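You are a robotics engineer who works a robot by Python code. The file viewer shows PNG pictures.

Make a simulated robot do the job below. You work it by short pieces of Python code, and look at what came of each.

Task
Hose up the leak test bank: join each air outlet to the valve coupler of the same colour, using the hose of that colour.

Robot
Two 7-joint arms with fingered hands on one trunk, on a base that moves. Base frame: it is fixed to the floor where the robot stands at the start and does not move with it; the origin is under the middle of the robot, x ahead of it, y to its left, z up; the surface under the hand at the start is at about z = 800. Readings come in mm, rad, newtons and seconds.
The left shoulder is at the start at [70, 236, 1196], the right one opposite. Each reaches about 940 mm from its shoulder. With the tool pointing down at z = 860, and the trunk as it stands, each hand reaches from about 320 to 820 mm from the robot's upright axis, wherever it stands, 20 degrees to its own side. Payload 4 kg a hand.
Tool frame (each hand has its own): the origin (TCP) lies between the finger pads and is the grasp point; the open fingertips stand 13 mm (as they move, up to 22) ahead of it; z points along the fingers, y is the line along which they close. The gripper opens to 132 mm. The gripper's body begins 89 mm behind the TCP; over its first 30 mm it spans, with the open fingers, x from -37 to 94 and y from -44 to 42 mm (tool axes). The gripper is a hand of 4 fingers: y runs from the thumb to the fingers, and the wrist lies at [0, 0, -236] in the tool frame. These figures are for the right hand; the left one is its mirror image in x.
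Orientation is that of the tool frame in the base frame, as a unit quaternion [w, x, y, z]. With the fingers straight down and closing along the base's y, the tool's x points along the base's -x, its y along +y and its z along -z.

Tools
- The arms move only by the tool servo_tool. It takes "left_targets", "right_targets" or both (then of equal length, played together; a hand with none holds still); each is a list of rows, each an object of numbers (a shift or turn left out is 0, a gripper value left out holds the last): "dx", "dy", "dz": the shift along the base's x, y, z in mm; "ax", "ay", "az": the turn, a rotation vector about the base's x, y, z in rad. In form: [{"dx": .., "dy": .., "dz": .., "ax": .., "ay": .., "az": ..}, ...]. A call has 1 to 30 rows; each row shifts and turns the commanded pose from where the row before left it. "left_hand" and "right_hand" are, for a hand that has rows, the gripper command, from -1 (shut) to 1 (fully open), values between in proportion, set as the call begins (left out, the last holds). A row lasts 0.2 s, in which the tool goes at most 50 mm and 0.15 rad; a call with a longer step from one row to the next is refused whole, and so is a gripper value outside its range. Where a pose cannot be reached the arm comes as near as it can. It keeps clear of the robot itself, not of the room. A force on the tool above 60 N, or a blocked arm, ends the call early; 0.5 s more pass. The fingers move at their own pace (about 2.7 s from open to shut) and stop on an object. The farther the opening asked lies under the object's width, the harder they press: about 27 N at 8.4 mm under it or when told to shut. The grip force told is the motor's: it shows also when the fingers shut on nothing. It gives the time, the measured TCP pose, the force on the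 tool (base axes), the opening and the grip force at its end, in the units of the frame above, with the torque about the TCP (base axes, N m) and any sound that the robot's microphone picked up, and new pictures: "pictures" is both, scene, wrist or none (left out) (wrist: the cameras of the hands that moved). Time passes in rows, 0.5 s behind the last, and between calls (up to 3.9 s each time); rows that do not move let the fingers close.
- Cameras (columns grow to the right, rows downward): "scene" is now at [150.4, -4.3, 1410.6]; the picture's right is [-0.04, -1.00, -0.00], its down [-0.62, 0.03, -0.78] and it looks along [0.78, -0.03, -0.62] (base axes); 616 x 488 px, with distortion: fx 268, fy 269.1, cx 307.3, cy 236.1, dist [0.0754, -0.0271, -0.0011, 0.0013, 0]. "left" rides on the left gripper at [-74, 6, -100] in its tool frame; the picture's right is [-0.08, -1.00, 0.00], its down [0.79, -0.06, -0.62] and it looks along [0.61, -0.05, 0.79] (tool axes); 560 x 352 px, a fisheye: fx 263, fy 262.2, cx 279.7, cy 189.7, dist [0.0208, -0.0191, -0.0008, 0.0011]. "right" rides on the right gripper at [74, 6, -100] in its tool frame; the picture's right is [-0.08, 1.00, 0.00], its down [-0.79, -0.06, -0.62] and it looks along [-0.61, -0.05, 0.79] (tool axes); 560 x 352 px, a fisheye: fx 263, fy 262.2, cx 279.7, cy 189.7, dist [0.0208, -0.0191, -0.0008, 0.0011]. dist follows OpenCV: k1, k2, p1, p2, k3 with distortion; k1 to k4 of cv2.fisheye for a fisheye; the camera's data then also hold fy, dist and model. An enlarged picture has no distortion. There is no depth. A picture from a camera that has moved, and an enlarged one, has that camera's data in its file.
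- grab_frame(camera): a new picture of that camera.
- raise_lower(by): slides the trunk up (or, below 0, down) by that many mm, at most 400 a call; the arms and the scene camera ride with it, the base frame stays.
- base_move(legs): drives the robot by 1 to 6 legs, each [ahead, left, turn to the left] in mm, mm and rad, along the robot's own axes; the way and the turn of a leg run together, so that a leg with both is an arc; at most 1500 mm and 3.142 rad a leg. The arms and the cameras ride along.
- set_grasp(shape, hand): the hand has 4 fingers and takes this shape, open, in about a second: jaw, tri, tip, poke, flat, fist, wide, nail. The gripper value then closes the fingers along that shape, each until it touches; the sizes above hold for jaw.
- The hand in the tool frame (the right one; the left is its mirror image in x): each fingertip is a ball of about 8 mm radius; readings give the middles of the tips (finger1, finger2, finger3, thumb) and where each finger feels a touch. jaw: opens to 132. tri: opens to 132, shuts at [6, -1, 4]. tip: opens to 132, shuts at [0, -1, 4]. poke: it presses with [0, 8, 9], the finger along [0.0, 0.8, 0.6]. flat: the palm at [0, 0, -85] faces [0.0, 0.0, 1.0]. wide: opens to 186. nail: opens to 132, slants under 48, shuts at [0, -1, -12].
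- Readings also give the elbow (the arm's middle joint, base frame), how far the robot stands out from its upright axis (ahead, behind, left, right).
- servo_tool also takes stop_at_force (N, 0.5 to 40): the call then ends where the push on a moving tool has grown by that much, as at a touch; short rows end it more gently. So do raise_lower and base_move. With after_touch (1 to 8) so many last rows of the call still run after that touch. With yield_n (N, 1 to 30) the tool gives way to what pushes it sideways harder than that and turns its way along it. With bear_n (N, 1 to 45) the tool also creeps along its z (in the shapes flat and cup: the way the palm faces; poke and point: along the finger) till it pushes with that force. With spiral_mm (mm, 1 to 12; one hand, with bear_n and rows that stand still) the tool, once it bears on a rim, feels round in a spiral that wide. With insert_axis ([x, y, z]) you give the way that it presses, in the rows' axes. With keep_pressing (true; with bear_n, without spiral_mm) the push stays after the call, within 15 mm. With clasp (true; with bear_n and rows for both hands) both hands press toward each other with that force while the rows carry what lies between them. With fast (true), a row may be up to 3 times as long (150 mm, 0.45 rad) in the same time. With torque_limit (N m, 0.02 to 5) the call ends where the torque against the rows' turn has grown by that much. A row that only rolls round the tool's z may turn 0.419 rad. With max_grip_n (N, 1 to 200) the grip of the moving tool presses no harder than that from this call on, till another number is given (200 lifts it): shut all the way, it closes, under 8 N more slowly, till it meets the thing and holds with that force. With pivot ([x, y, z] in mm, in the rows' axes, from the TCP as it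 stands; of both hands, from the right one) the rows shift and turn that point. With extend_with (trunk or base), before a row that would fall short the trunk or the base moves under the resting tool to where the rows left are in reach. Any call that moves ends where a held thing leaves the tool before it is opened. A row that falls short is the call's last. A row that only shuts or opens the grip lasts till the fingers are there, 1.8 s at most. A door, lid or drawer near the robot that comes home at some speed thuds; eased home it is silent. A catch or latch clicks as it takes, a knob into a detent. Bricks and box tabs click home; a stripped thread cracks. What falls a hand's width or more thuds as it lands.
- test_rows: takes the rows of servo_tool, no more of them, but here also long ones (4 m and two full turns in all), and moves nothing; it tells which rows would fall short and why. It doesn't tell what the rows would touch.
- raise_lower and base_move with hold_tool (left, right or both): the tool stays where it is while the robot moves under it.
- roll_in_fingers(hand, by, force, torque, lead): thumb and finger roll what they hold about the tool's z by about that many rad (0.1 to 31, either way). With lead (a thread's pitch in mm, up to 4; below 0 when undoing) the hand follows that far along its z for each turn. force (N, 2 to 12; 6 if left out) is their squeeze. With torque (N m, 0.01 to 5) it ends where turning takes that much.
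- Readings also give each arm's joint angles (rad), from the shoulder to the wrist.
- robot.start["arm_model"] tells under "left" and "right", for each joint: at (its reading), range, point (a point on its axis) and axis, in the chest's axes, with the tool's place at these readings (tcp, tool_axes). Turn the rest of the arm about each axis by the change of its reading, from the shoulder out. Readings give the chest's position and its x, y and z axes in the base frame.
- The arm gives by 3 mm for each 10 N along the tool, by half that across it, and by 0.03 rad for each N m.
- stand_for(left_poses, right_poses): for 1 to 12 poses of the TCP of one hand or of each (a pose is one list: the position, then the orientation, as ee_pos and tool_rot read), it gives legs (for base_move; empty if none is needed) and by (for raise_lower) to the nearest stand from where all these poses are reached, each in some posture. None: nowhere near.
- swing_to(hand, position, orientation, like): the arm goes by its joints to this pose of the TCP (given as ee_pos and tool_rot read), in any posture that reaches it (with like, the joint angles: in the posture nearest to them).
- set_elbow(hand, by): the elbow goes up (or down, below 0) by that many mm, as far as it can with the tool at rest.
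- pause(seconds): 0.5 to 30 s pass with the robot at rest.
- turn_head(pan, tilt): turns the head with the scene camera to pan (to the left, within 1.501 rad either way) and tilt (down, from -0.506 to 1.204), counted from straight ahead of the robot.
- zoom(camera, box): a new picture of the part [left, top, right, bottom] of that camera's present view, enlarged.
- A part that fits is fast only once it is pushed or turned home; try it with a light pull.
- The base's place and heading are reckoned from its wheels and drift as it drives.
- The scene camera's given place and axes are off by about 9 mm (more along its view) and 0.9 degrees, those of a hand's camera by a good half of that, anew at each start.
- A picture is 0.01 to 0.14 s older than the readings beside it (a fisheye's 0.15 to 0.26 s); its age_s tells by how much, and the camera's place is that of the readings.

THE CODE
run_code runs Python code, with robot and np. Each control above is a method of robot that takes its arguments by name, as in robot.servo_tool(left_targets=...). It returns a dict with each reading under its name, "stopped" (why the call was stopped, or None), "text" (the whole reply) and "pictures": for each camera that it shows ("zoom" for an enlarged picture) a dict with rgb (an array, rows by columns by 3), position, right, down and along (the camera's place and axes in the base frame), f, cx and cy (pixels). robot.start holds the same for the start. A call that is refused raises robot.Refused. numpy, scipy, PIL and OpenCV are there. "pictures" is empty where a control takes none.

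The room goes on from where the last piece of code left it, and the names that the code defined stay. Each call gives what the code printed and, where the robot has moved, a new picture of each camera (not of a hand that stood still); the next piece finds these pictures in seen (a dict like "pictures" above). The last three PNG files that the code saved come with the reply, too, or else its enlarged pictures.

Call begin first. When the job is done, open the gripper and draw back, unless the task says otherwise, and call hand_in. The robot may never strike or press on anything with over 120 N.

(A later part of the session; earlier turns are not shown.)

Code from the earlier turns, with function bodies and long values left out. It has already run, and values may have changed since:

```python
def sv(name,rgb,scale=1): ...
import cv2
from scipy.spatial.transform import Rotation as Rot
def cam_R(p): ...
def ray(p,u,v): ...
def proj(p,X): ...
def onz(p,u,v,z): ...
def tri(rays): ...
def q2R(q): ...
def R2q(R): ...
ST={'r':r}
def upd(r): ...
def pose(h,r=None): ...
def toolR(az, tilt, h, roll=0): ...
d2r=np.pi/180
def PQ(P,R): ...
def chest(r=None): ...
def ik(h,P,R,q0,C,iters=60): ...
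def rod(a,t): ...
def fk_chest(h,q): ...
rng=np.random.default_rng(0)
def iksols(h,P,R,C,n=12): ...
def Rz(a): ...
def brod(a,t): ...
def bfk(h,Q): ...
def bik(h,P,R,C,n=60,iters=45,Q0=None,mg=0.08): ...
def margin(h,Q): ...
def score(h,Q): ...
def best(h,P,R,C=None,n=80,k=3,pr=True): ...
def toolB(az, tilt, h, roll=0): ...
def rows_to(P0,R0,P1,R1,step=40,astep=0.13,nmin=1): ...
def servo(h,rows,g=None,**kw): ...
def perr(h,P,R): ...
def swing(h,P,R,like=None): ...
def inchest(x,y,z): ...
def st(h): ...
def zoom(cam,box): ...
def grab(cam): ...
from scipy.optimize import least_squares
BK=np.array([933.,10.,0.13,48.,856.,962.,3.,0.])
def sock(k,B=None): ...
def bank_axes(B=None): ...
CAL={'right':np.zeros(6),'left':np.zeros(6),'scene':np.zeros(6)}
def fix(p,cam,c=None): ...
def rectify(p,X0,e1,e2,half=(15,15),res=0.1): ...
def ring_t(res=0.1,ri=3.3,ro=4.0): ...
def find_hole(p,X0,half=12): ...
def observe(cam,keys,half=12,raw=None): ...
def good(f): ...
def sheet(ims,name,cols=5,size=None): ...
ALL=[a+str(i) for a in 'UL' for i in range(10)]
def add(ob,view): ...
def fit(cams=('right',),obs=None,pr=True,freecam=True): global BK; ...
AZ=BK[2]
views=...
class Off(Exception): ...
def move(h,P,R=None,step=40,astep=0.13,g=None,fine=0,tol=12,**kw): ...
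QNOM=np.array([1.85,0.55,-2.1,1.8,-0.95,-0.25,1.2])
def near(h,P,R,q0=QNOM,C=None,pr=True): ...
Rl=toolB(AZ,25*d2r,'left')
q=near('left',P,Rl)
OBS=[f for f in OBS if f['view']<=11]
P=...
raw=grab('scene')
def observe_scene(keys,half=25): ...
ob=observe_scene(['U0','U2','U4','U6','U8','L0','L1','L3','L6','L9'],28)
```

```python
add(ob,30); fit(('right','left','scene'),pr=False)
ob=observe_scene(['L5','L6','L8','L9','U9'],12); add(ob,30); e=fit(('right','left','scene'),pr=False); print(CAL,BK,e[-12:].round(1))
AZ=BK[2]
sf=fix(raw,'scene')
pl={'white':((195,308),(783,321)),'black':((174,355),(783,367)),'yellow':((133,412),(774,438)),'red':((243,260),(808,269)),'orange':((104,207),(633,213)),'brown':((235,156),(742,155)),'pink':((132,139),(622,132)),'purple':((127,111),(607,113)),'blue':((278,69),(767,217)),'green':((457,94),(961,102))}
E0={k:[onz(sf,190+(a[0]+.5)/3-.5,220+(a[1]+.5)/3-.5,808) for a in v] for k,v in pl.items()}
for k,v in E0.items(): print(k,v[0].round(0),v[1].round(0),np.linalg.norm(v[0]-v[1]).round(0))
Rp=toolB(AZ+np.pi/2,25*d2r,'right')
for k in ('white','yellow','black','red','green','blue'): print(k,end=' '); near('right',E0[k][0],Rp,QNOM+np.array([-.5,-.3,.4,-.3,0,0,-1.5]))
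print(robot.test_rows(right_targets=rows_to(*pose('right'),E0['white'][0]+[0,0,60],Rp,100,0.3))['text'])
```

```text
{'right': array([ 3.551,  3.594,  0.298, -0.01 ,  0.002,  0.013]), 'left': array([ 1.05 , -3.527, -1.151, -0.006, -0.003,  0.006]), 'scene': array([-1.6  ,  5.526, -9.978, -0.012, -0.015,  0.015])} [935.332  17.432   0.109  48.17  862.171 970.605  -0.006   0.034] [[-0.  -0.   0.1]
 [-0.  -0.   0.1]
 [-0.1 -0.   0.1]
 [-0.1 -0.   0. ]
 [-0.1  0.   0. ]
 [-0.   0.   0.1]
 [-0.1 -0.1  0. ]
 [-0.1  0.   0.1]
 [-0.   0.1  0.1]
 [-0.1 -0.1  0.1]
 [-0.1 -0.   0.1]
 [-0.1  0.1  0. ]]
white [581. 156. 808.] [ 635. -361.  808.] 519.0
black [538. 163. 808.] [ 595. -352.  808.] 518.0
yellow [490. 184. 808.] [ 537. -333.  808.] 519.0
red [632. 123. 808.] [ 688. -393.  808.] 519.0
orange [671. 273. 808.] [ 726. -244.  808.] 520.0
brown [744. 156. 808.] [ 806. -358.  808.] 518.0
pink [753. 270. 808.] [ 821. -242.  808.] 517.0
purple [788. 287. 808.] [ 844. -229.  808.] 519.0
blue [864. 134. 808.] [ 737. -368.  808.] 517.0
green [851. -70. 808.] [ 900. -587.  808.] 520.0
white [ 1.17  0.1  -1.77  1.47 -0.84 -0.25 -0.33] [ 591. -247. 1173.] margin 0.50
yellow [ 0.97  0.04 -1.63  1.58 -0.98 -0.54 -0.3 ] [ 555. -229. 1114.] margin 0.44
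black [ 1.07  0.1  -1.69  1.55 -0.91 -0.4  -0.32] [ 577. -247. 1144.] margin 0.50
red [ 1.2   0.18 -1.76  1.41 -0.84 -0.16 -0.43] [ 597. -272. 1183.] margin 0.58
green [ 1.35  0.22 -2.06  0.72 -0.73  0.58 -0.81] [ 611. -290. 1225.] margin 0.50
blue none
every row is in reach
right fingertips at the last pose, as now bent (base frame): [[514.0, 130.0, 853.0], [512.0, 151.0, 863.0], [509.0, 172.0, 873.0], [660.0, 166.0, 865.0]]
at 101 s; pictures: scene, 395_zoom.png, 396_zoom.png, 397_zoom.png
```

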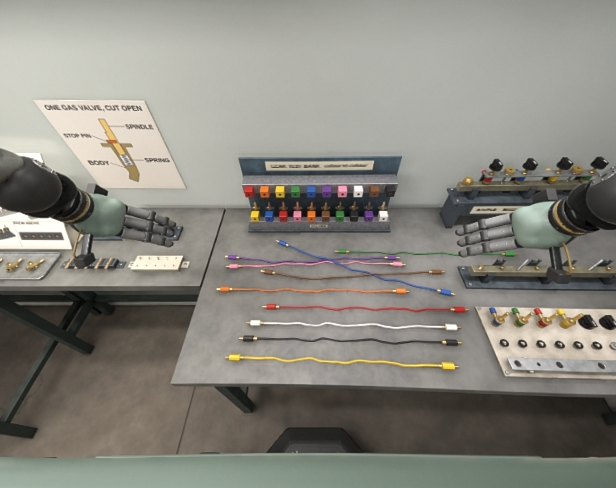

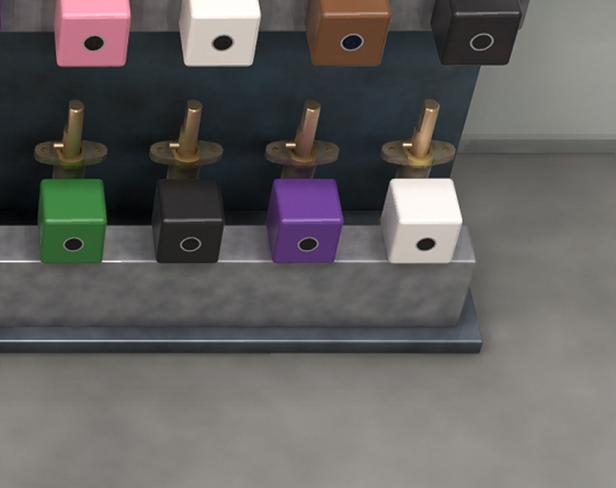

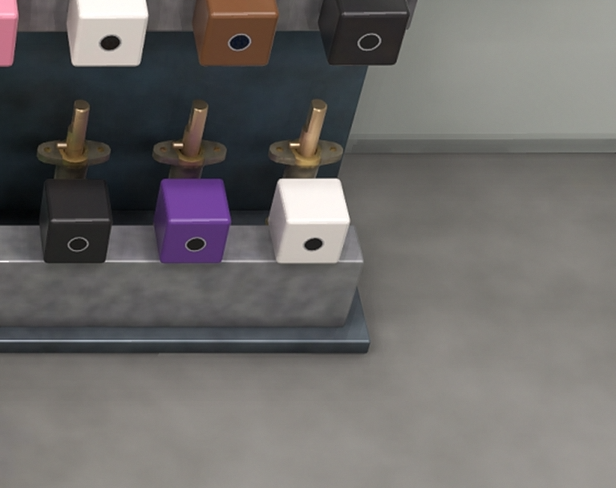

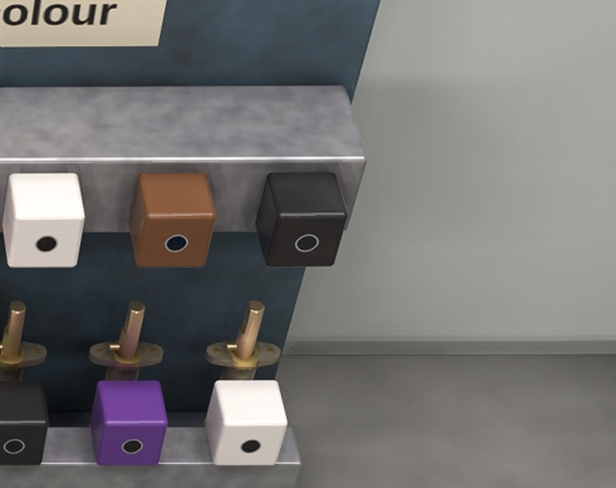

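```python
def zoomat(cam,X,half_mm,raw=None):
    raw=raw or grab(cam); pf=fix(raw,cam); uv=proj(pf,X)[0]; dist=np.linalg.norm(X-pf['position']); hw=raw['f']*half_mm/dist
    H,W=raw['rgb'].shape[:2]
    z=zoom(cam,[max(0,uv[0]-hw),max(0,uv[1]-hw),min(W,uv[0]+hw),min(H,uv[1]+hw)]); return fix(z,cam)
r=upd(robot.set_grasp(shape='tip',hand='right'))
Xw=E0['white'][0]
r=move('right',[640,0,1000],toolB(AZ+0.3,20*d2r,'right'))
r=move('right',Xw+[20,-50,70],toolB(AZ+0.4,10*d2r,'right'),g=0.3); r=upd(robot.pause(seconds=0.6))
za=zoomat('right',Xw,42); sv('a.png',za['rgb'])
r=move('right',Xw+[0,0,50],Rp); r=upd(robot.pause(seconds=0.6))
zb=zoomat('right',Xw,42); sv('b.png',zb['rgb']); st('right')
zc=zoomat('scene',Xw,50); sv('c.png',zc['rgb'])
```

```text
right [581.7, 154.5, 861.5] F [-0.1, 0.9, -0.3] T [-0.02, 0.0, 0.02] open 85.8 grip 0.0 q [1.616, -0.019, -2.201, 1.658, -0.506, -0.054, 0.099] el [616.8, -206.4, 1316.0]
at 110 s; pictures: scene, right, a.png, b.png, c.png
```

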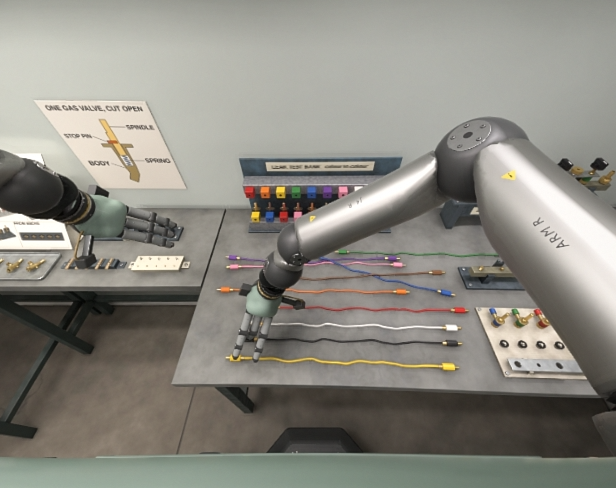

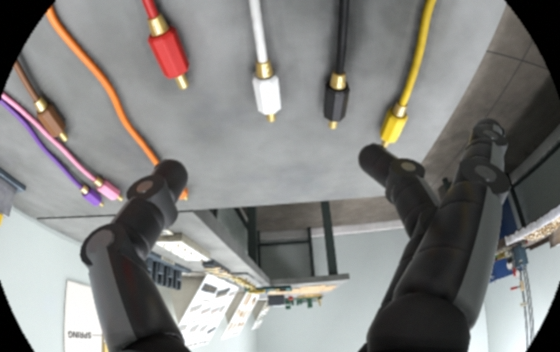

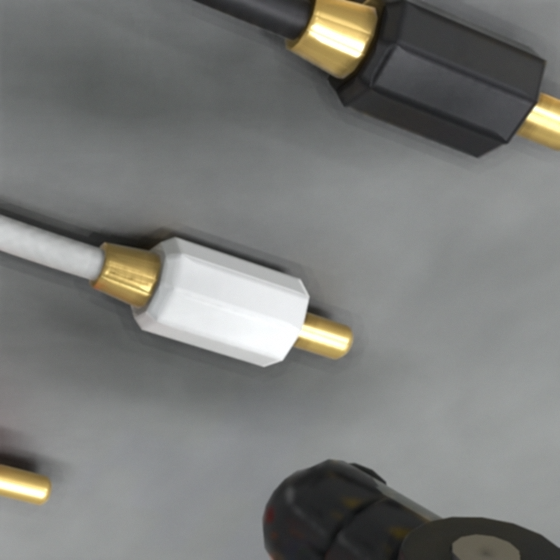

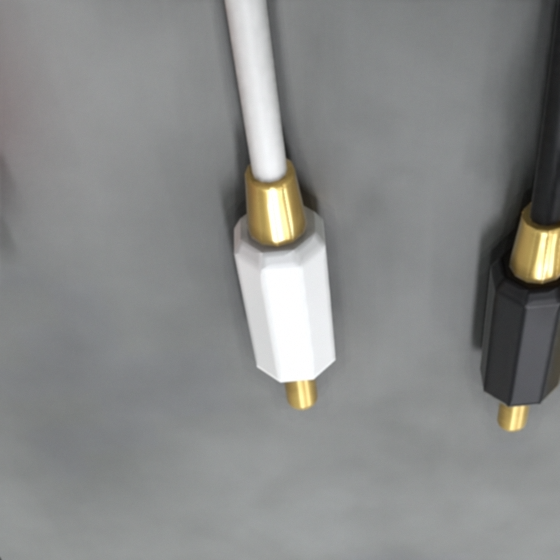

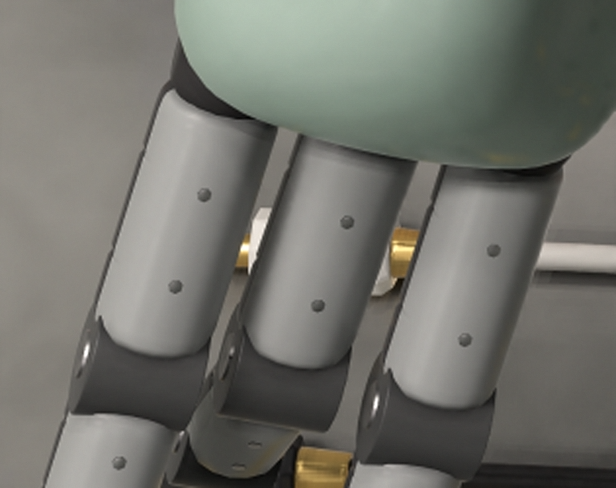

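```python
A,e=tri([ray(za,338,341),ray(zb,301,394)]);print(A,e)
B_,e=tri([ray(za,101,267),ray(zb,268,177)]);print(B_,e,np.linalg.norm(A-B_))
for a in [(283,361),(304,322)]:
  for b in [(279,381),(312,380)]: print(a,b,tri([ray(za,*a),ray(zb,*b)]))
a_=(A-B_)/np.linalg.norm(A-B_); print(a_)
zz=(A[2]+B_[2])/2
a_[2]=0;a_/=np.linalg.norm(a_); s_=np.cross([0,0,1],a_)
im=rectify(za,(A+B_)/2,a_,-s_,(35,15),0.07); 
for k in range(-30,31,5): cv2.line(im,(int((k+35)/0.07),0),(int((k+35)/0.07),30),(255,0,0),1)
for k in range(-15,16,5): cv2.line(im,(0,int((k+15)/0.07)),(30,int((k+15)/0.07)),(255,0,0),1)
sv('a.png',im)
```

```text
[578.622 175.189 807.183] [0.6, 0.6]
[583.402 129.126 808.196] [0.7, 0.7] 46.320670570872124
(283, 361) (279, 381) (array([582.798, 164.088, 814.359]), [0.5, 0.5])
(283, 361) (312, 380) (array([578.205, 157.454, 822.307]), [1.1, 1.1])
(304, 322) (279, 381) (array([581.044, 170.647, 805.307]), [3.2, 3.2])
(304, 322) (312, 380) (array([576.429, 163.932, 813.423]), [1.3, 1.3])
[-0.103  0.994 -0.022]
at 110 s; pictures: a.png
```

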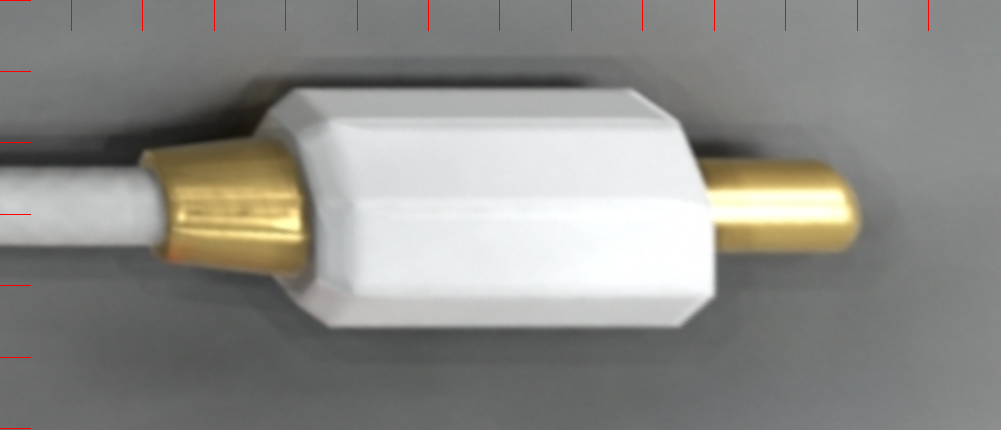

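```python
from scipy.spatial import ConvexHull
GEO=dict(Rb=7.9,Lb=25.,ch=1.5,Rc=6.7,rp=3.0,Lp=14.,rt=1.8,rf0=4.6,rf1=3.6,Lf=10.)
def ringv(a,r_,n,ph=0):
    t=ph+np.arange(n)*2*np.pi/n; return np.c_[np.full(n,a),r_*np.cos(t),r_*np.sin(t)]
def build(G):
    parts=[np.vstack([ringv(0,G['Rb'],8,np.pi/8),ringv(-G['Lb']+G['ch'],G['Rb'],8,np.pi/8),ringv(-G['Lb'],G['Rc'],8,np.pi/8)]),
           np.vstack([ringv(0,G['rp'],24)]+[ringv(G['Lp']-G['rt']*(1-np.sin(t)),G['rp']-G['rt']*(1-np.cos(t)),24) for t in np.linspace(0,np.pi/2,5)]),
           np.vstack([ringv(-G['Lb'],G['rf0'],24),ringv(-G['Lb']-G['Lf'],G['rf1'],24)])]
    return [(V,ConvexHull(V).equations) for V in parts]
PARTS=build(GEO)
def pproj(p,X):
    c=(X-p['position'])@cam_R(p); return c[...,:2]/c[...,2:]*p['f']+np.array([p['cx'],p['cy']])
def silh(p,X,R,parts=None,ds=0.8,occ=None):
    parts=parts or PARTS; o=R.T@(p['position']-X); out=[]
    for i,(V,eq) in enumerate(parts):
        uv=pproj(p,X+V@R.T); hv=ConvexHull(uv).vertices; hv2=np.roll(hv,-1)
        Ls=np.linalg.norm(uv[hv2]-uv[hv],axis=1); cum=np.r_[0,np.cumsum(Ls)]
        px=ds*p['f']/np.linalg.norm(o)*(0.5 if i else 1); t=np.arange(px/2,cum[-1],px); k=np.searchsorted(cum,t)-1; f=((t-cum[k])/Ls[k])[:,None]
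        M=V[hv[k]]*(1-f)+V[hv2[k]]*f; e=(uv[hv2[k]]-uv[hv[k]])/Ls[k][:,None]; N=np.c_[e[:,1],-e[:,0]]
        vis=np.ones(len(M),bool)
        oc=[q[1] for j,q in enumerate(parts) if j!=i]+[HOSE]
        for E in oc:
            D=o-M; num=-(M@E[:,:3].T+E[:,3]); den=D@E[:,:3].T
            with np.errstate(divide='ignore',invalid='ignore'): tt=num/den
            tin=np.where(den<0,tt,-np.inf).max(1); tout=np.where(den>0,tt,np.inf).min(1)
            vis&=~((tin<tout)&(tout>0.002))
        if occ is not None:
            W=X+M@R.T; D=p['position']-W; D/=np.linalg.norm(D,axis=1)[:,None]
            for c,rad in occ:
                v=c-W; t_=np.maximum((v*D).sum(1),0); vis&=np.linalg.norm(v-D*t_[:,None],axis=1)>rad
        out.append((M[vis],N[vis],np.full(vis.sum(),i)))
    return [np.concatenate([q[j] for q in out]) for j in range(3)]
HOSE=ConvexHull(np.vstack([ringv(-35,2.8,12),ringv(-60,3.5,12)])).equations
def grads(p,sig):
    im=np.sqrt(np.asarray(p['rgb']).astype(np.float32)+8)*12
    lab=np.dstack([im.mean(2),(im[...,0]-im[...,1])*1.2,((im[...,0]+im[...,1])/2-im[...,2])*1.2])
    lab=cv2.GaussianBlur(lab,(0,0),sig); return cv2.Sobel(lab,cv2.CV_32F,1,0)/8,cv2.Sobel(lab,cv2.CV_32F,0,1)/8
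def gsamp(G,uv,N):
    sh=uv.shape[:-1]; m=uv.reshape(-1,sh[-1],2).astype(np.float32)
    gx=cv2.remap(G[0],m[...,0],m[...,1],cv2.INTER_LINEAR).reshape(sh+(3,));gy=cv2.remap(G[1],m[...,0],m[...,1],cv2.INTER_LINEAR).reshape(sh+(3,))
    return np.linalg.norm(gx*N[...,0:1]+gy*N[...,1:2],axis=-1)
def plugR(az,pitch=0,roll=0): return Rz(az)@rod(np.array([0,1.,0]),-pitch)@rod(np.array([1.,0,0]),roll)
CEN=np.array([-13.,0,0])
def apply(X,R,x):
    R2=R@Rot.from_rotvec(x[3:6]).as_matrix(); return X+R@(CEN+x[:3])-R2@CEN,R2
def coarse(p,X,R,grid,occ=None,sig=None):
    mmpx=np.linalg.norm(X-p['position'])/p['f']; G=grads(p,sig or 0.45/mmpx); M,N,_=silh(p,X,R,ds=1.5,occ=occ)
    x=np.array(grid); Rs=Rot.from_rotvec(x[:,3:]).as_matrix(); sc_=[]
    for i in range(0,len(x),4000):
        L=np.einsum('nij,mj->nmi',Rs[i:i+4000],M-CEN)+CEN+x[i:i+4000,None,:3]
        g=gsamp(G,pproj(p,X+L@R.T),N[None]); sc_.append(np.sqrt(g).mean(1))
    sc_=np.concatenate(sc_); return apply(X,R,x[sc_.argmax()])
def mk(*ax): return np.stack(np.meshgrid(*[np.atleast_1d(np.array(a,float)) for a in ax],indexing='ij'),-1).reshape(-1,6)
def refine(ps,X,R,sig,Xp=None,Rp=None,occ=None,rngs=(1.2,0.8,0.5,0.4,0.3,0.3)):
    # sig: prior sigmas (3 shifts of the body centre, 3 turns) about Xp,Rp
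    Xp=X if Xp is None else Xp; Rp=R if Rp is None else Rp; sig=np.array(sig,float)
    Gs=[grads(p,1.3) for p in ps]
    for rg in rngs:
        dat=[]
        for p,G in zip(ps,Gs):
            mmpx=np.linalg.norm(X-p['position'])/p['f']; M,N,part=silh(p,X,R,occ=occ); uv=pproj(p,X+M@R.T)
            t=np.linspace(-rg/mmpx,rg/mmpx,41); g=gsamp(G,uv[:,None]+N[:,None]*t[None,:,None],N[:,None])
            k=(g*np.exp(-0.35*(t/t[-1])**2)).argmax(1); gm=g.max(1); ok=(k>0)&(k<40)&(gm>1.0)
            w=np.minimum(gm/4,1)[ok]; dat.append((p,M[ok],N[ok],(uv+N*t[k][:,None])[ok],w,mmpx,len(M)))
        def res(x):
            X2,R2=apply(X,R,x); o=[((pproj(p,X2+M@R2.T)-T)*N).sum(1)*mmpx*w/0.12 for p,M,N,T,w,mmpx,_ in dat]
            d=np.r_[Rp.T@(X2+R2@CEN-Xp-Rp@CEN),Rot.from_matrix(Rp.T@R2).as_rotvec()]/sig
            return np.concatenate(o+[np.repeat(d,9)*0.7])
        s=least_squares(res,np.zeros(6),loss='soft_l1',x_scale=[1,1,1,.05,.05,.05]); X,R=apply(X,R,s.x)
    e=s.fun[:-54]*0.12
    return X,R,dict(rms=round(float(np.sqrt(np.mean(e**2))),3),frac=round(float((np.abs(e)<0.15).sum()/sum(d[6] for d in dat)),2),n=len(e)),dat
def overlay(p,X,R,occ=None):
    im=np.array(p['rgb']).copy(); M,N,_=silh(p,X,R,occ=occ)
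    for u in pproj(p,X+M@R.T): cv2.circle(im,(int(round(u[0])),int(round(u[1]))),1,(0,255,255),-1)
    return im
X=A-a_*12; R=plugR(np.arctan2(a_[1],a_[0]))
FT=[]
for p in (za,zb):
    X1,R1=coarse(p,X,R,mk(np.arange(-3,3.1,.4),np.arange(-3,3.1,.4),0,0,0,np.arange(-.1,.11,.025)))
    X1,R1,inf,dat=refine([p],X1,R1,[9,9,0.3,.02,.01,1]); print(X1,R1[:,0],inf); FT.append((p,X1,R1))
sheet([overlay(*f) for f in FT],'a.png',2)
```

```text
[579.699 162.849 806.65 ] [-0.101  0.995 -0.004] {'rms': 0.118, 'frac': 0.77, 'n': 260}
[580.031 164.715 806.751] [-0.102  0.995 -0.011] {'rms': 0.104, 'frac': 0.86, 'n': 240}
at 110 s; pictures: a.png
```

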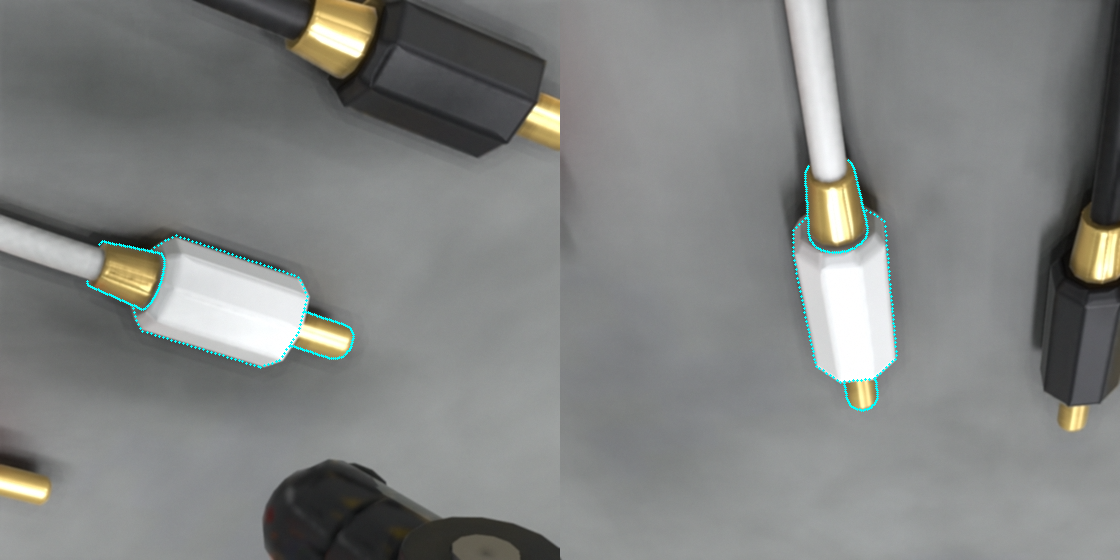

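```python
from scipy.optimize import minimize
Gs=[grads(p,1.5) for p in (za,zb)]
keys=list(GEO)
def cost(v):
    parts=build(dict(zip(keys,v[:10]))); tot=0
    for j,(p,X1,R1) in enumerate(FT):
        X2=X1+np.array([0,0,807.4-X1[2]])+(X1-p['position'])*np.array([1,1,0])*(807.4-X1[2])/(X1[2]-p['position'][2])
        x=v[10+4*j:][:4]; R2=plugR(np.arctan2(R1[1,0],R1[0,0])+x[2]*0.05,0,x[3]*0.1); X2=X2+np.array([x[0],x[1],0])
        M,N,_=silh(p,X2,R2,parts,ds=0.5); tot+=np.sqrt(gsamp(Gs[j],pproj(p,X2+M@R2.T),N)).mean()
    return -tot
v0=np.r_[[GEO[k] for k in keys],np.zeros(8)]
v=v0.copy(); c0=cost(v)
for stp in (0.3,0.15,0.08,0.04):
    for rep in range(4):
        for i in range(len(v)):
            for sg in (1,-1):
                while True:
                    w=v.copy(); w[i]+=sg*stp; c=cost(w)
                    if c<c0-1e-5: v,c0=w,c
                    else: break
print(cost(v0),c0,dict(zip(keys,v[:10].round(2))),v[10:])
```

```text
-5.337220040520302 -5.906436450642083 {'Rb': np.float64(7.64), 'Lb': np.float64(25.52), 'ch': np.float64(1.46), 'Rc': np.float64(6.93), 'rp': np.float64(2.92), 'Lp': np.float64(13.3), 'rt': np.float64(1.91), 'rf0': np.float64(4.71), 'rf1': np.float64(3.6), 'Lf': np.float64(9.55)} [-0.04  0.6   0.04  0.   -0.04  0.6   0.   -0.12]
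at 110 s; pictures: none, as the robot has not moved
```

```python
GEO=dict(Rb=7.62,Lb=25.5,ch=1.45,Rc=6.85,rp=2.92,Lp=13.3,rt=1.9,rf0=4.7,rf1=3.6,Lf=9.55); PARTS=build(GEO)
ZP=807.4; TILT=22*d2r; ROLL=5*d2r; PINCH=np.array([0,-1,4.4]); BACK=14.5
def grasp_pose(h,X,az,dz=0,tilt=None,roll=None):
    R=toolB(az,TILT if tilt is None else tilt,h,ROLL if roll is None else roll); a=np.array([np.cos(az),np.sin(az),0])
    return np.array(X)-a*BACK+np.array([0,0,2.0+dz])-R@PINCH,R
def gcmd(mm): return mm/66.-1
def azof(R): return float(np.arctan2(R[1,0],R[0,0]))
def rest(t=0.5): return upd(robot.pause(seconds=t))
def locate(h,X,az,span=7,aspan=0.3,name='a.png',half=40,z=None,sig=[9,9,0.25,.05,.015,1]):
    X=np.array([X[0],X[1],ZP if z is None else z]); R=plugR(az); p=zoomat(h,X+R@CEN,half)
    X1,R1=coarse(p,X,R,mk(np.arange(-span,span+.1,.7),np.arange(-span,span+.1,.6),0,0,0,np.arange(-aspan,aspan+.01,.05)))
    X1,R1,inf,_=refine([p],X1,R1,sig)
    print('plug',X1.round(1),'az %.3f pitch %.3f'%(azof(R1),R1[2,0]),inf,'moved',(X1-X).round(1))
    if name: sv(name,overlay(p,X1,R1))
    return X1,R1,inf
def guess(c,az): return np.array(c)+12.75*np.array([np.cos(az),np.sin(az),0])
r=move('right',pose('right')[0]+[0,0,60])
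az=AZ+np.pi/2; X=guess(E0['green'][0],az)
P,R=grasp_pose('right',X,az,35)
r=move('right',P+[-30,0,60],R,g=gcmd(50)); r=move('right',P,R); rest(); st('right')
X,Rg,inf=locate('right',X,az)
```

```text
right [847.0, -74.9, 850.5] F [0.4, -0.5, -0.9] T [-0.01, 0.03, -0.01] open 49.3 grip 0.0 q [1.513, 0.213, -2.279, 0.85, -0.658, 0.71, -0.585] el [624.9, -287.5, 1277.8]
plug [849.3 -57.9 806.1] az 1.665 pitch 0.020 {'rms': 0.071, 'frac': 0.93, 'n': 226} moved [-0.2 -0.9 -1.3]
at 115 s; pictures: scene, right, a.png
```

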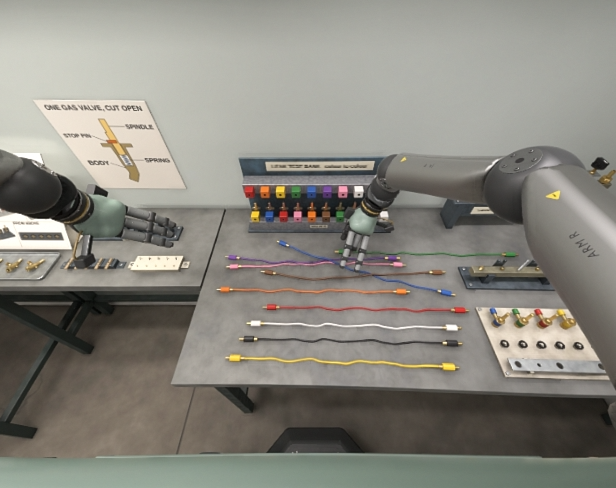

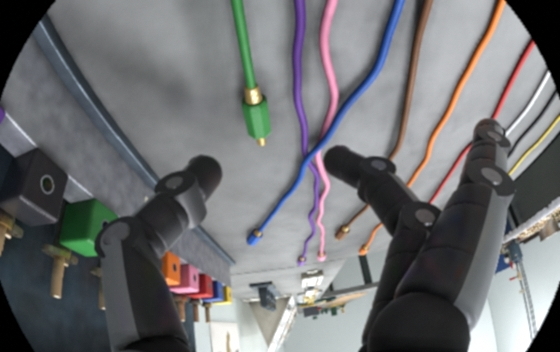

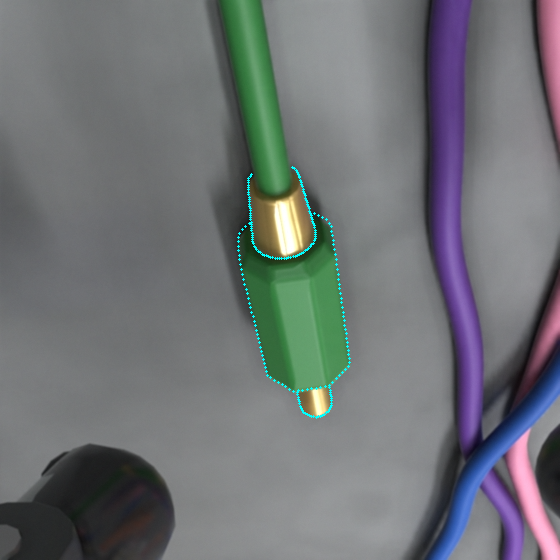

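```python
az=azof(Rg); X=np.r_[X[:2],ZP]
P,R=grasp_pose('right',X,az,10)
r=move('right',P,R,g=gcmd(27),step=10,fine=2); rest(); st('right'); print(ST['r']['right_fingertips'])
X2,Rg2,inf=locate('right',X,az,span=3,aspan=0.1,sig=[9,9,1.5,.05,.01,1])
P,R=grasp_pose('right',np.r_[X2[:2],ZP],azof(Rg2),-4)
r=move('right',P,R,step=2,stop_at_force=3); st('right'); print(r['text'])
Pm,Rm=pose('right'); print([ (Pm+Rm@np.array(t)).round(1) for t in r['right_fingertips']])
```

```text
right [851.7, -73.6, 821.0] F [-0.2, -0.1, -0.4] T [0.0, 0.0, 0.02] open 28.0 grip 0.0 q [1.44, 0.168, -2.3, 0.733, -0.623, 0.738, -0.592] el [615.5, -276.6, 1250.9]
[[23.4, 103.1, -11.9], [0.1, 20.7, 4.9], [-23.1, 102.5, -12.4], [0.1, -23.2, 2.9]]
plug [850.1 -56.4 806.3] az 1.664 pitch 0.023 {'rms': 0.063, 'frac': 0.95, 'n': 198} moved [ 0.7  1.5 -1.1]
STOPPED: stopped in row 5 (right hand): the force on the tool changed by as much as was asked; the commanded pose now lies on the row's line, as far along as the tool got
right [850.3, -74.3, 816.6] F [0.0, 0.3, 2.3] T [0.01, -0.04, 0.0] open 27.0 grip 0.1 q [1.433, 0.168, -2.299, 0.731, -0.62, 0.731, -0.592] el [618.8, -273.1, 1248.5]
time_s: 120.0
left_ee_pos: [657.4, 405.0, 1058.5]
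left_tool_rot: [-0.012, 0.975, 0.05, 0.215]
left_contact_force: [1.0, 0.2, -0.4]
left_wrist_torque: [0.0, 0.0, 0.04]
left_opening: 131.4
left_finger_force: 0.0
left_shape: jaw
left_fingertips: [[-23.2, 74.5, 5.8], [-0.2, 73.7, 5.0], [23.2, 73.6, 5.7], [0.1, -75.8, 2.6]]
left_joint angles: [2.124, 1.321, -2.108, 2.061, -1.171, -0.162, 0.67]
left_elbow: [273.5, 525.2, 1362.4]
right_ee_pos: [850.3, -74.3, 816.6]
right_tool_rot: [-0.1, 0.72, -0.666, -0.168]
right_contact_force: [0.0, 0.3, 2.3]
right_wrist_torque: [0.01, -0.04, 0.0]
right_opening: 27.0
right_finger_force: 0.1
right_shape: tip
right_fingertips: [[23.4, 103.1, -11.9], [0.1, 20.7, 4.9], [-23.1, 102.5, -12.4], [-0.1, -22.9, 4.2]]
right_touch: [-, -, -, [6.5, -25.4, 16.0]]
right_joint angles: [1.433, 0.168, -2.299, 0.731, -0.62, 0.731, -0.592]
right_elbow: [618.8, -273.1, 1248.5]
right joints allow a turn about the tool's z of: [4.014, -2.618]
trunk travel left (down, up): [-796.0, 144.0]
robot x, y, heading: [173.1, -57.3, 0.13]
stands out: [738.0, 288.0, 643.0, 351.0]
chest position: [180.0, -56.7, 1315.4]
chest axes: [[0.9915, 0.1299, -0.0037], [-0.1299, 0.9915, -0.0012], [0.0035, 0.0017, 1.0]]
head pan, tilt: [0.0, 0.85]
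stopped in row 5 (right hand): the force on the tool changed by as much as was asked; the commanded pose now lies on the row's line, as far along as the tool got
[array([ 750.6, -109.9,  827. ]), array([829.2, -74.5, 813.7]), array([748.6, -67. , 844.9]), array([872.6, -70.5, 810.9])]
at 120 s; pictures: scene, right, a.png
```

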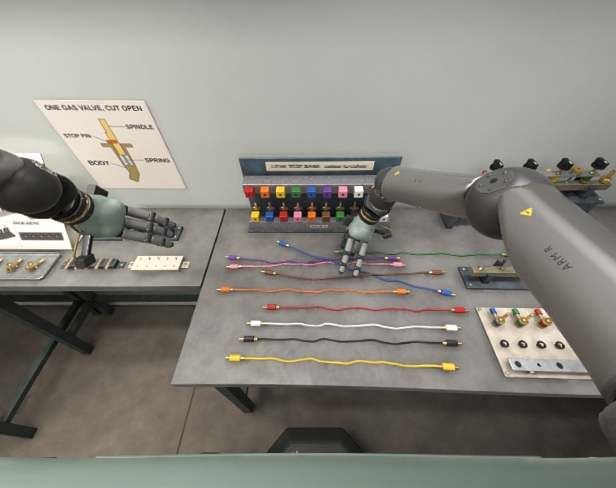

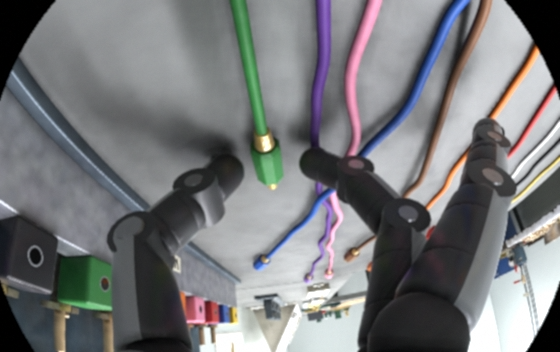

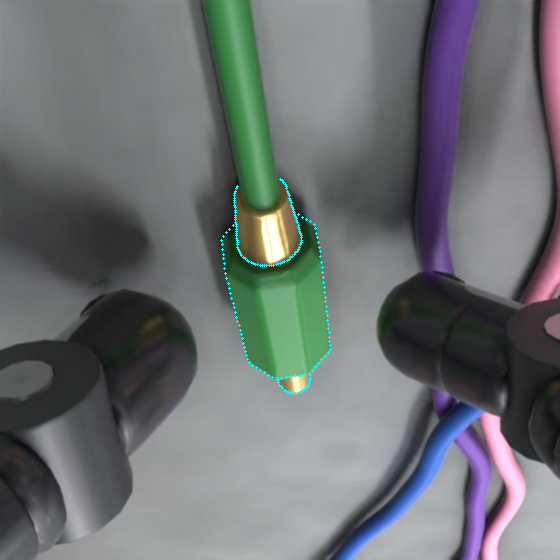

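```python
TILT=19*d2r; ROLL=1.5*d2r
def tips(h):
    Pm,Rm=pose(h); return np.array([Pm+Rm@np.array(t) for t in ST['r'][h+'_fingertips']])
az=azof(Rg2); X=np.r_[X2[:2],ZP]
P,R=grasp_pose('right',X,az,5); r=move('right',P,R,step=3,fine=1)
P,R=grasp_pose('right',X,az,-4); r=move('right',P,R,step=1.5,stop_at_force=3); st('right'); print(tips('right').round(1),r.get('right_touch'))
r=servo('right',[{}]*4,g=-1); st('right'); print(tips('right').round(1),r.get('right_touch'))
def occl(h):
    T=tips(h); return [(T[1],8.5),(T[3],10.5)]
def inhand(h,Xt,Rt,name='a.png',sig=[4,2,3,.3,.2,.2],wide=True):
    Pm,Rm=pose(h); X=Pm+Rm@Xt; R=Rm@Rt; p=zoomat(h,X+R@CEN,32); occ=occl(h)
    X1,R1=X,R
    if wide: X1,R1=coarse(p,X,R,mk(0,np.arange(-3,3.1,.6),np.arange(-4,4.1,.6),0,np.arange(-.24,.25,.06),np.arange(-.2,.21,.04)),occ)
    X1,R1,inf,_=refine([p],X1,R1,sig,X,R,occ)
    if name: sv(name,overlay(p,X1,R1,occ))
    Xt2,Rt2=Rm.T@(X1-Pm),Rm.T@R1
    print('in hand',Xt2.round(1),'tip',(Xt2+Rt2[:,0]*13.3).round(1),'turn vs before',Rot.from_matrix(Rt.T@Rt2).as_rotvec().round(3),inf,'| world az %.3f pitch %.3f'%(azof(R1),R1[2,0]))
    return Xt2,Rt2,inf
Pm,Rm=pose('right'); Xt,Rt=Rm.T@(X2-Pm),Rm.T@Rg2; print(Xt)
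Xt,Rt,inf=inhand('right',Xt,Rt)
```

```text
STOPPED: stopped in row 4 (right hand): the force on the tool changed by as much as was asked; the commanded pose now lies on the row's line, as far along as the tool got
right [851.8, -71.6, 817.7] F [0.2, -0.8, 1.9] T [0.01, 0.01, -0.03] open 27.2 grip 0.1 q [1.452, 0.188, -2.243, 0.817, -0.679, 0.592, -0.618] el [620.6, -278.3, 1254.5]
[[ 751.7 -107.   824.4]
 [ 829.4  -71.5  813.4]
 [ 748.7  -63.3  840.1]
 [ 875.4  -67.5  812.9]] None
right [850.9, -71.6, 820.8] F [0.2, -0.6, 7.5] T [-0.02, 0.04, -0.02] open 4.0 grip 4.7 q [1.456, 0.19, -2.241, 0.819, -0.679, 0.593, -0.618] el [617.1, -280.7, 1258.2]
[[ 759.1 -103.5  821.4]
 [ 843.   -70.9  817.2]
 [ 755.8  -60.7  836.9]
 [ 859.3  -69.9  818.5]] [None, [2.7, 5.6, 11.3], None, [0.5, -4.0, 6.4]]
[-9.604 -0.917 18.734]
in hand [-10.4  -1.5  19.1] tip [-23.1  -2.   23. ] turn vs before [-0.036 -0.012 -0.05 ] {'rms': 0.082, 'frac': 0.92, 'n': 136} | world az 1.614 pitch 0.036
at 125 s; pictures: scene, right, a.png
```

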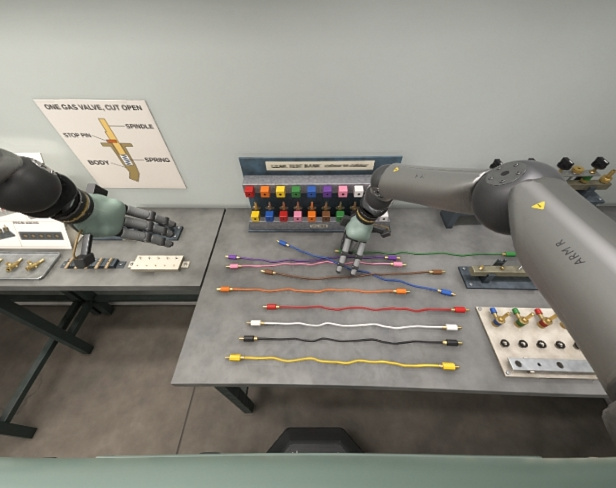

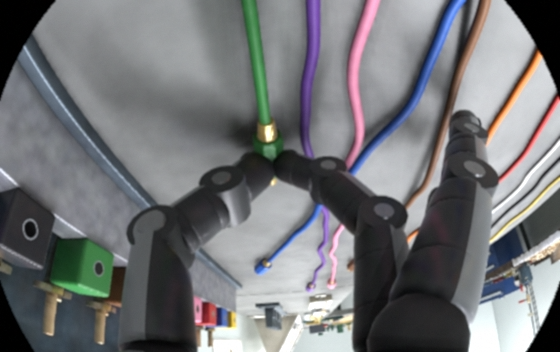

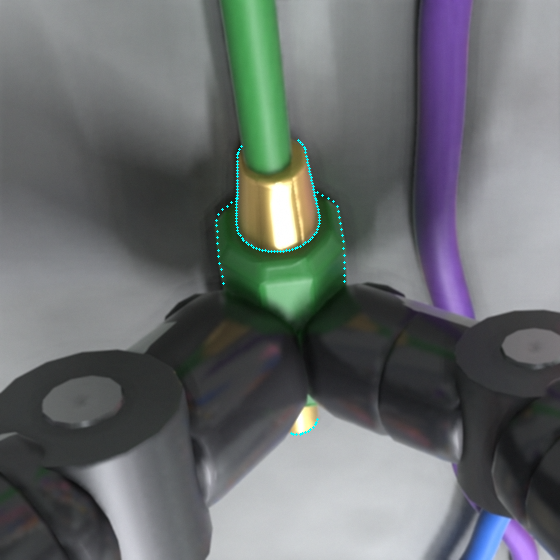

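```python
r=servo('right',[dict(dz=8)]*2+[{}]*2,g=gcmd(24)); r=servo('right',[dict(dz=20)]*2); print(r['right_fingertips'])
for o in (14,8,5.5,2,0):
    r=servo('right',[{}]*4,g=gcmd(o)); print(o,r['right_opening'],r['right_fingertips'],r['right_finger_force'])
r=servo('right',[{}]*4,g=gcmd(24))
r=move('right',[740,-40,960],toolB(AZ,10*d2r,'right'))
r=upd(robot.set_grasp(shape='nail',hand='right'))
for o in (40,24,14):
    r=servo('right',[{}]*8,g=gcmd(o)); print('nail',o,r['right_opening'],r['right_fingertips'],r['right_finger_force'])
sv('a.png',zoomat('right',pose('right')[0],45)['rgb'])
r=upd(robot.set_grasp(shape='tip',hand='right')); r=servo('right',[{}]*12,g=gcmd(14))
sv('b.png',zoomat('right',pose('right')[0],45)['rgb'])
```

```text
[[22.8, 97.4, -8.1], [-0.5, 20.1, 5.5], [-22.5, 97.8, -8.2], [0.1, -22.1, 3.2]]
14 14.2 [[23.2, 99.3, -10.2], [0.5, 14.5, 4.9], [-23.6, 102.9, -13.2], [0.2, -17.3, 4.2]] 0.1
8 6.8 [[22.9, 103.4, -11.9], [0.0, 11.1, 4.7], [-22.8, 100.6, -10.3], [-0.2, -14.4, 3.8]] 0.1
5.5 5.8 [[22.9, 103.4, -11.9], [0.0, 11.1, 4.7], [-22.8, 100.6, -10.3], [-0.4, -13.1, 3.6]] 0.0
2 0.1 [[22.9, 89.2, -1.9], [0.1, 4.4, 4.8], [-23.1, 88.4, -1.5], [0.7, -5.7, 2.9]] 27.1
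0 0.1 [[23.2, 81.9, 2.0], [0.1, 4.9, 5.4], [-22.4, 78.6, 4.5], [0.3, -5.1, 1.5]] 26.9
nail 40 39.1 [[22.9, 101.8, -12.5], [0.0, 28.2, -11.5], [-22.6, 102.0, -12.3], [-0.6, -29.5, -13.3]] 0.1
nail 24 22.9 [[23.4, 100.8, -9.8], [0.6, 19.4, -11.7], [-22.5, 98.1, -8.6], [0.0, -20.7, -12.8]] 0.0
nail 14 13.2 [[22.8, 102.4, -13.0], [0.0, 14.6, -10.1], [-23.0, 102.7, -12.7], [0.4, -17.2, -12.0]] 0.0
at 154 s; pictures: scene, right, a.png, b.png
```

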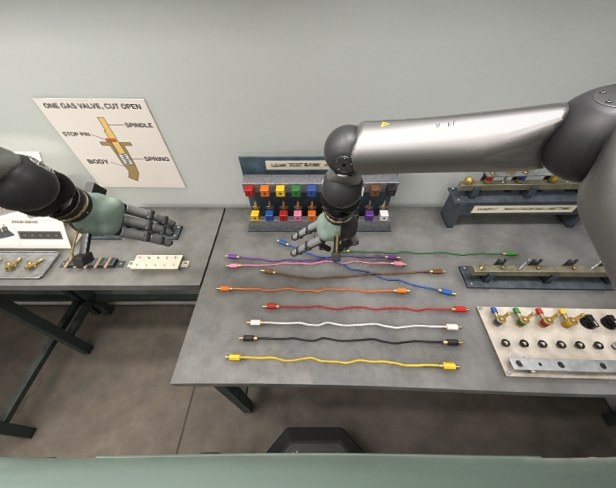

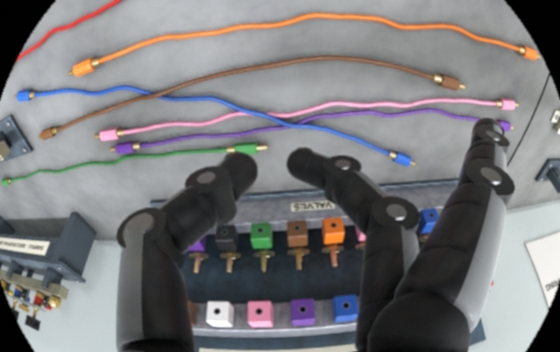

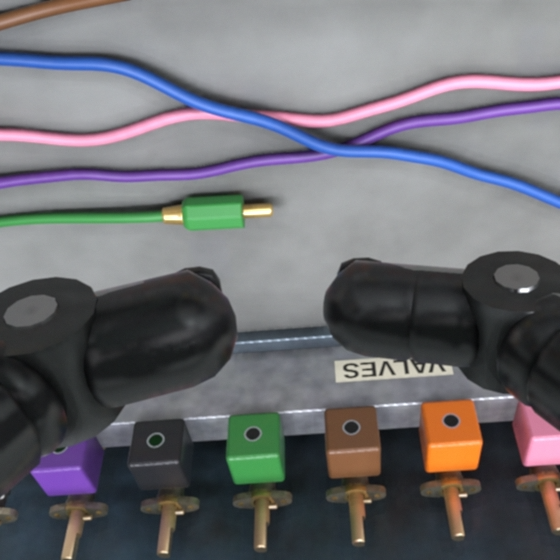

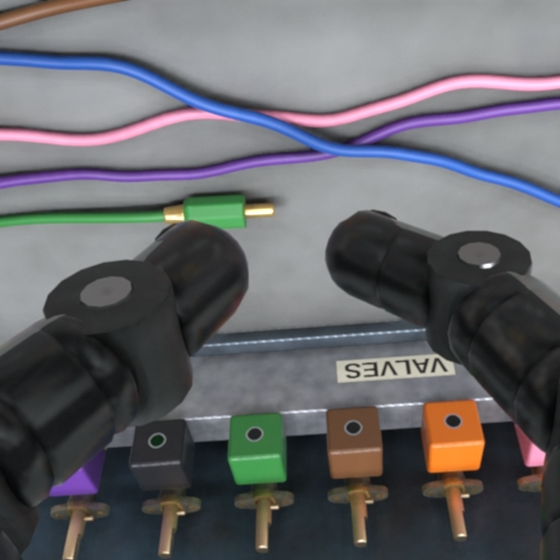

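```python
ROLL=0
P,R=grasp_pose('right',X,az,50); r=move('right',P,R,g=gcmd(23))
P,R=grasp_pose('right',X,az,18); r=move('right',P,R,step=15,fine=1); rest()
X2,Rg2,inf=locate('right',X,az,span=5,aspan=0.15,sig=[9,9,1.5,.05,.01,1],name=None)
az=azof(Rg2); X=np.r_[X2[:2],ZP]; print(ST['r']['right_fingertips'])
P,R=grasp_pose('right',X,az,5); P=P-R[:,1]*1.5; r=move('right',P,R,step=5,fine=1)
r=move('right',P+[0,0,-9],R,step=1.5,stop_at_force=5); st('right'); print(tips('right').round(1),r.get('right_touch'))
sv('a.png',zoomat('right',X,32)['rgb'])
```

```text
plug [848.4 -56.  806.1] az 1.651 pitch 0.029 {'rms': 0.063, 'frac': 0.94, 'n': 217} moved [-1.6  0.4 -1.3]
[[23.0, 102.3, -11.9], [0.2, 19.0, 4.7], [-23.1, 102.9, -13.0], [-0.1, -21.3, 2.9]]
STOPPED: stopped in row 4 (right hand): the force on the tool changed by as much as was asked; the commanded pose now lies on the row's line, as far along as the tool got
right [851.9, -72.3, 817.8] F [-0.2, 0.6, 2.0] T [-0.01, 0.05, -0.01] open 23.7 grip 0.0 q [1.466, 0.225, -2.224, 0.887, -0.663, 0.529, -0.6] el [621.4, -293.2, 1257.4]
[[ 752.  -106.   821.7]
 [ 832.8  -72.4  813.3]
 [ 748.   -63.   837.9]
 [ 873.   -69.6  815. ]] None
at 162 s; pictures: scene, right, a.png
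```

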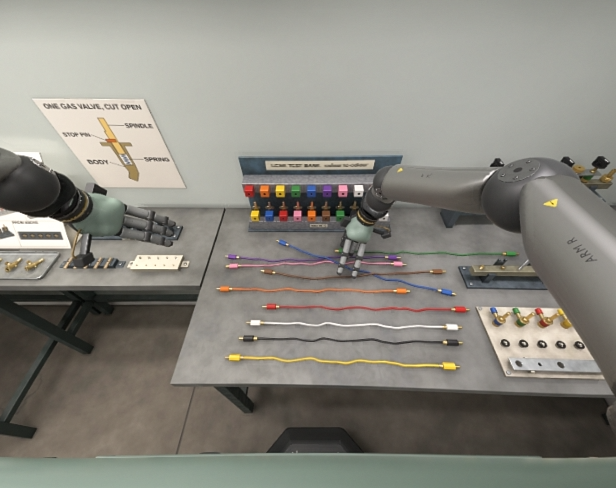

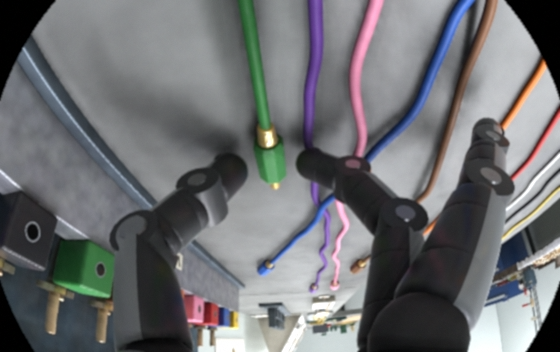

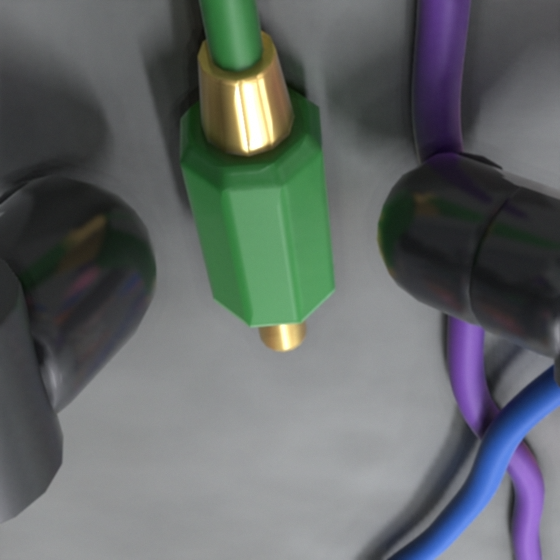

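```python
a=np.array([np.cos(az),np.sin(az),0])
P,R=grasp_pose('right',X,az,14); r=move('right',P,R,step=6)
r=move('right',P-a*38-R[:,1]*2,R,step=15,g=gcmd(12),fine=1)
r=move('right',P-a*38-R[:,1]*2+[0,0,-18],R,step=1.5,stop_at_force=5); st('right'); print(tips('right').round(1),r.get('right_touch'))
sv('a.png',zoomat('right',X-a*30,45)['rgb'])
```

```text
STOPPED: stopped in row 12 (right hand): the force on the tool changed by as much as was asked; the commanded pose now lies on the row's line, as far along as the tool got
right [852.3, -110.2, 815.6] F [0.5, -0.4, 2.2] T [0.01, 0.01, -0.02] open 11.7 grip 0.1 q [1.475, 0.298, -2.229, 0.927, -0.66, 0.525, -0.646] el [620.5, -317.9, 1261.3]
[[ 752.  -144.1  820.2]
 [ 837.6 -109.5  810.3]
 [ 747.9 -101.   834.8]
 [ 868.1 -107.9  813. ]] None
at 167 s; pictures: scene, right, a.png
```

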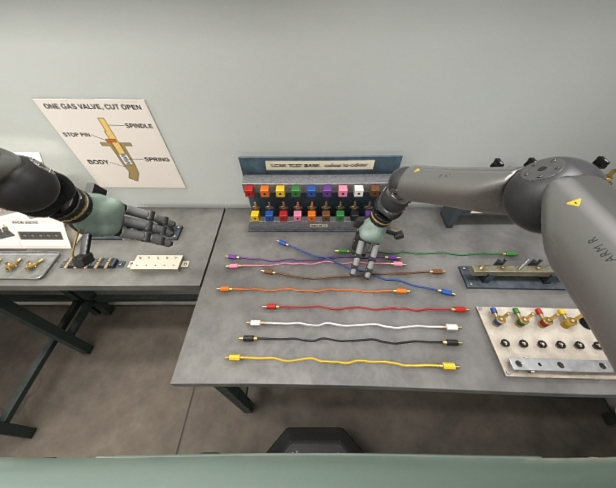

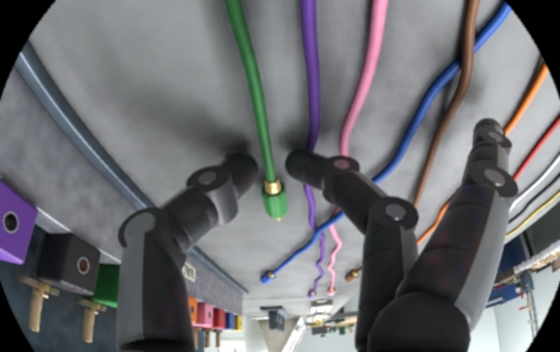

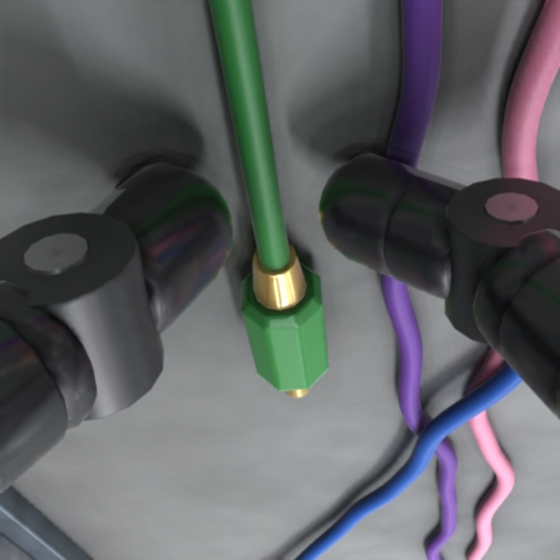

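```python
r=servo('right',[{}]*3,g=gcmd(36)); st('right'); print(tips('right').round(1),r.get('right_touch'))
d=a*38+R[:,1]*2
r=servo('right',[dict(dx=d[0]/5,dy=d[1]/5)]*5); st('right'); print(tips('right').round(1),r.get('right_touch'))
r=servo('right',[{}]*3,g=gcmd(20))
r=servo('right',[dict(dz=-1)]*6,stop_at_force=5); st('right'); print(tips('right').round(1),r.get('right_touch'))
sv('a.png',zoomat('right',X,32)['rgb'])
```

```text
right [852.7, -110.6, 816.1] F [0.0, 0.0, 0.2] T [0.01, 0.01, -0.03] open 36.4 grip 0.0 q [1.473, 0.3, -2.229, 0.927, -0.658, 0.524, -0.646] el [620.5, -317.9, 1261.3]
[[ 752.3 -144.4  820.6]
 [ 826.  -111.1  811.4]
 [ 748.3 -101.3  835.2]
 [ 880.6 -106.4  812.7]] None
right [848.2, -73.2, 817.2] F [0.0, 0.9, 0.2] T [0.0, 0.04, -0.01] open 36.2 grip 0.0 q [1.463, 0.237, -2.206, 0.909, -0.674, 0.499, -0.609] el [620.4, -291.5, 1258.0]
[[ 747.8 -107.   821.7]
 [ 821.5  -73.7  812.5]
 [ 743.8  -63.9  836.3]
 [ 876.3  -70.1  814. ]] None
STOPPED: stopped in row 5 (right hand): the force on the tool changed by as much as was asked; the commanded pose now lies on the row's line, as far along as the tool got
right [848.9, -72.0, 816.4] F [-1.1, 0.1, 1.1] T [-0.03, 0.01, 0.03] open 19.9 grip 0.1 q [1.463, 0.237, -2.204, 0.911, -0.672, 0.496, -0.609] el [620.7, -294.8, 1257.1]
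[[ 749.6 -105.9  819.4]
 [ 830.5  -72.1  811.7]
 [ 744.   -62.9  834.6]
 [ 869.3  -69.   813.6]] [None, None, None, [5.4, -22.2, 15.0]]
at 173 s; pictures: scene, right, a.png
```

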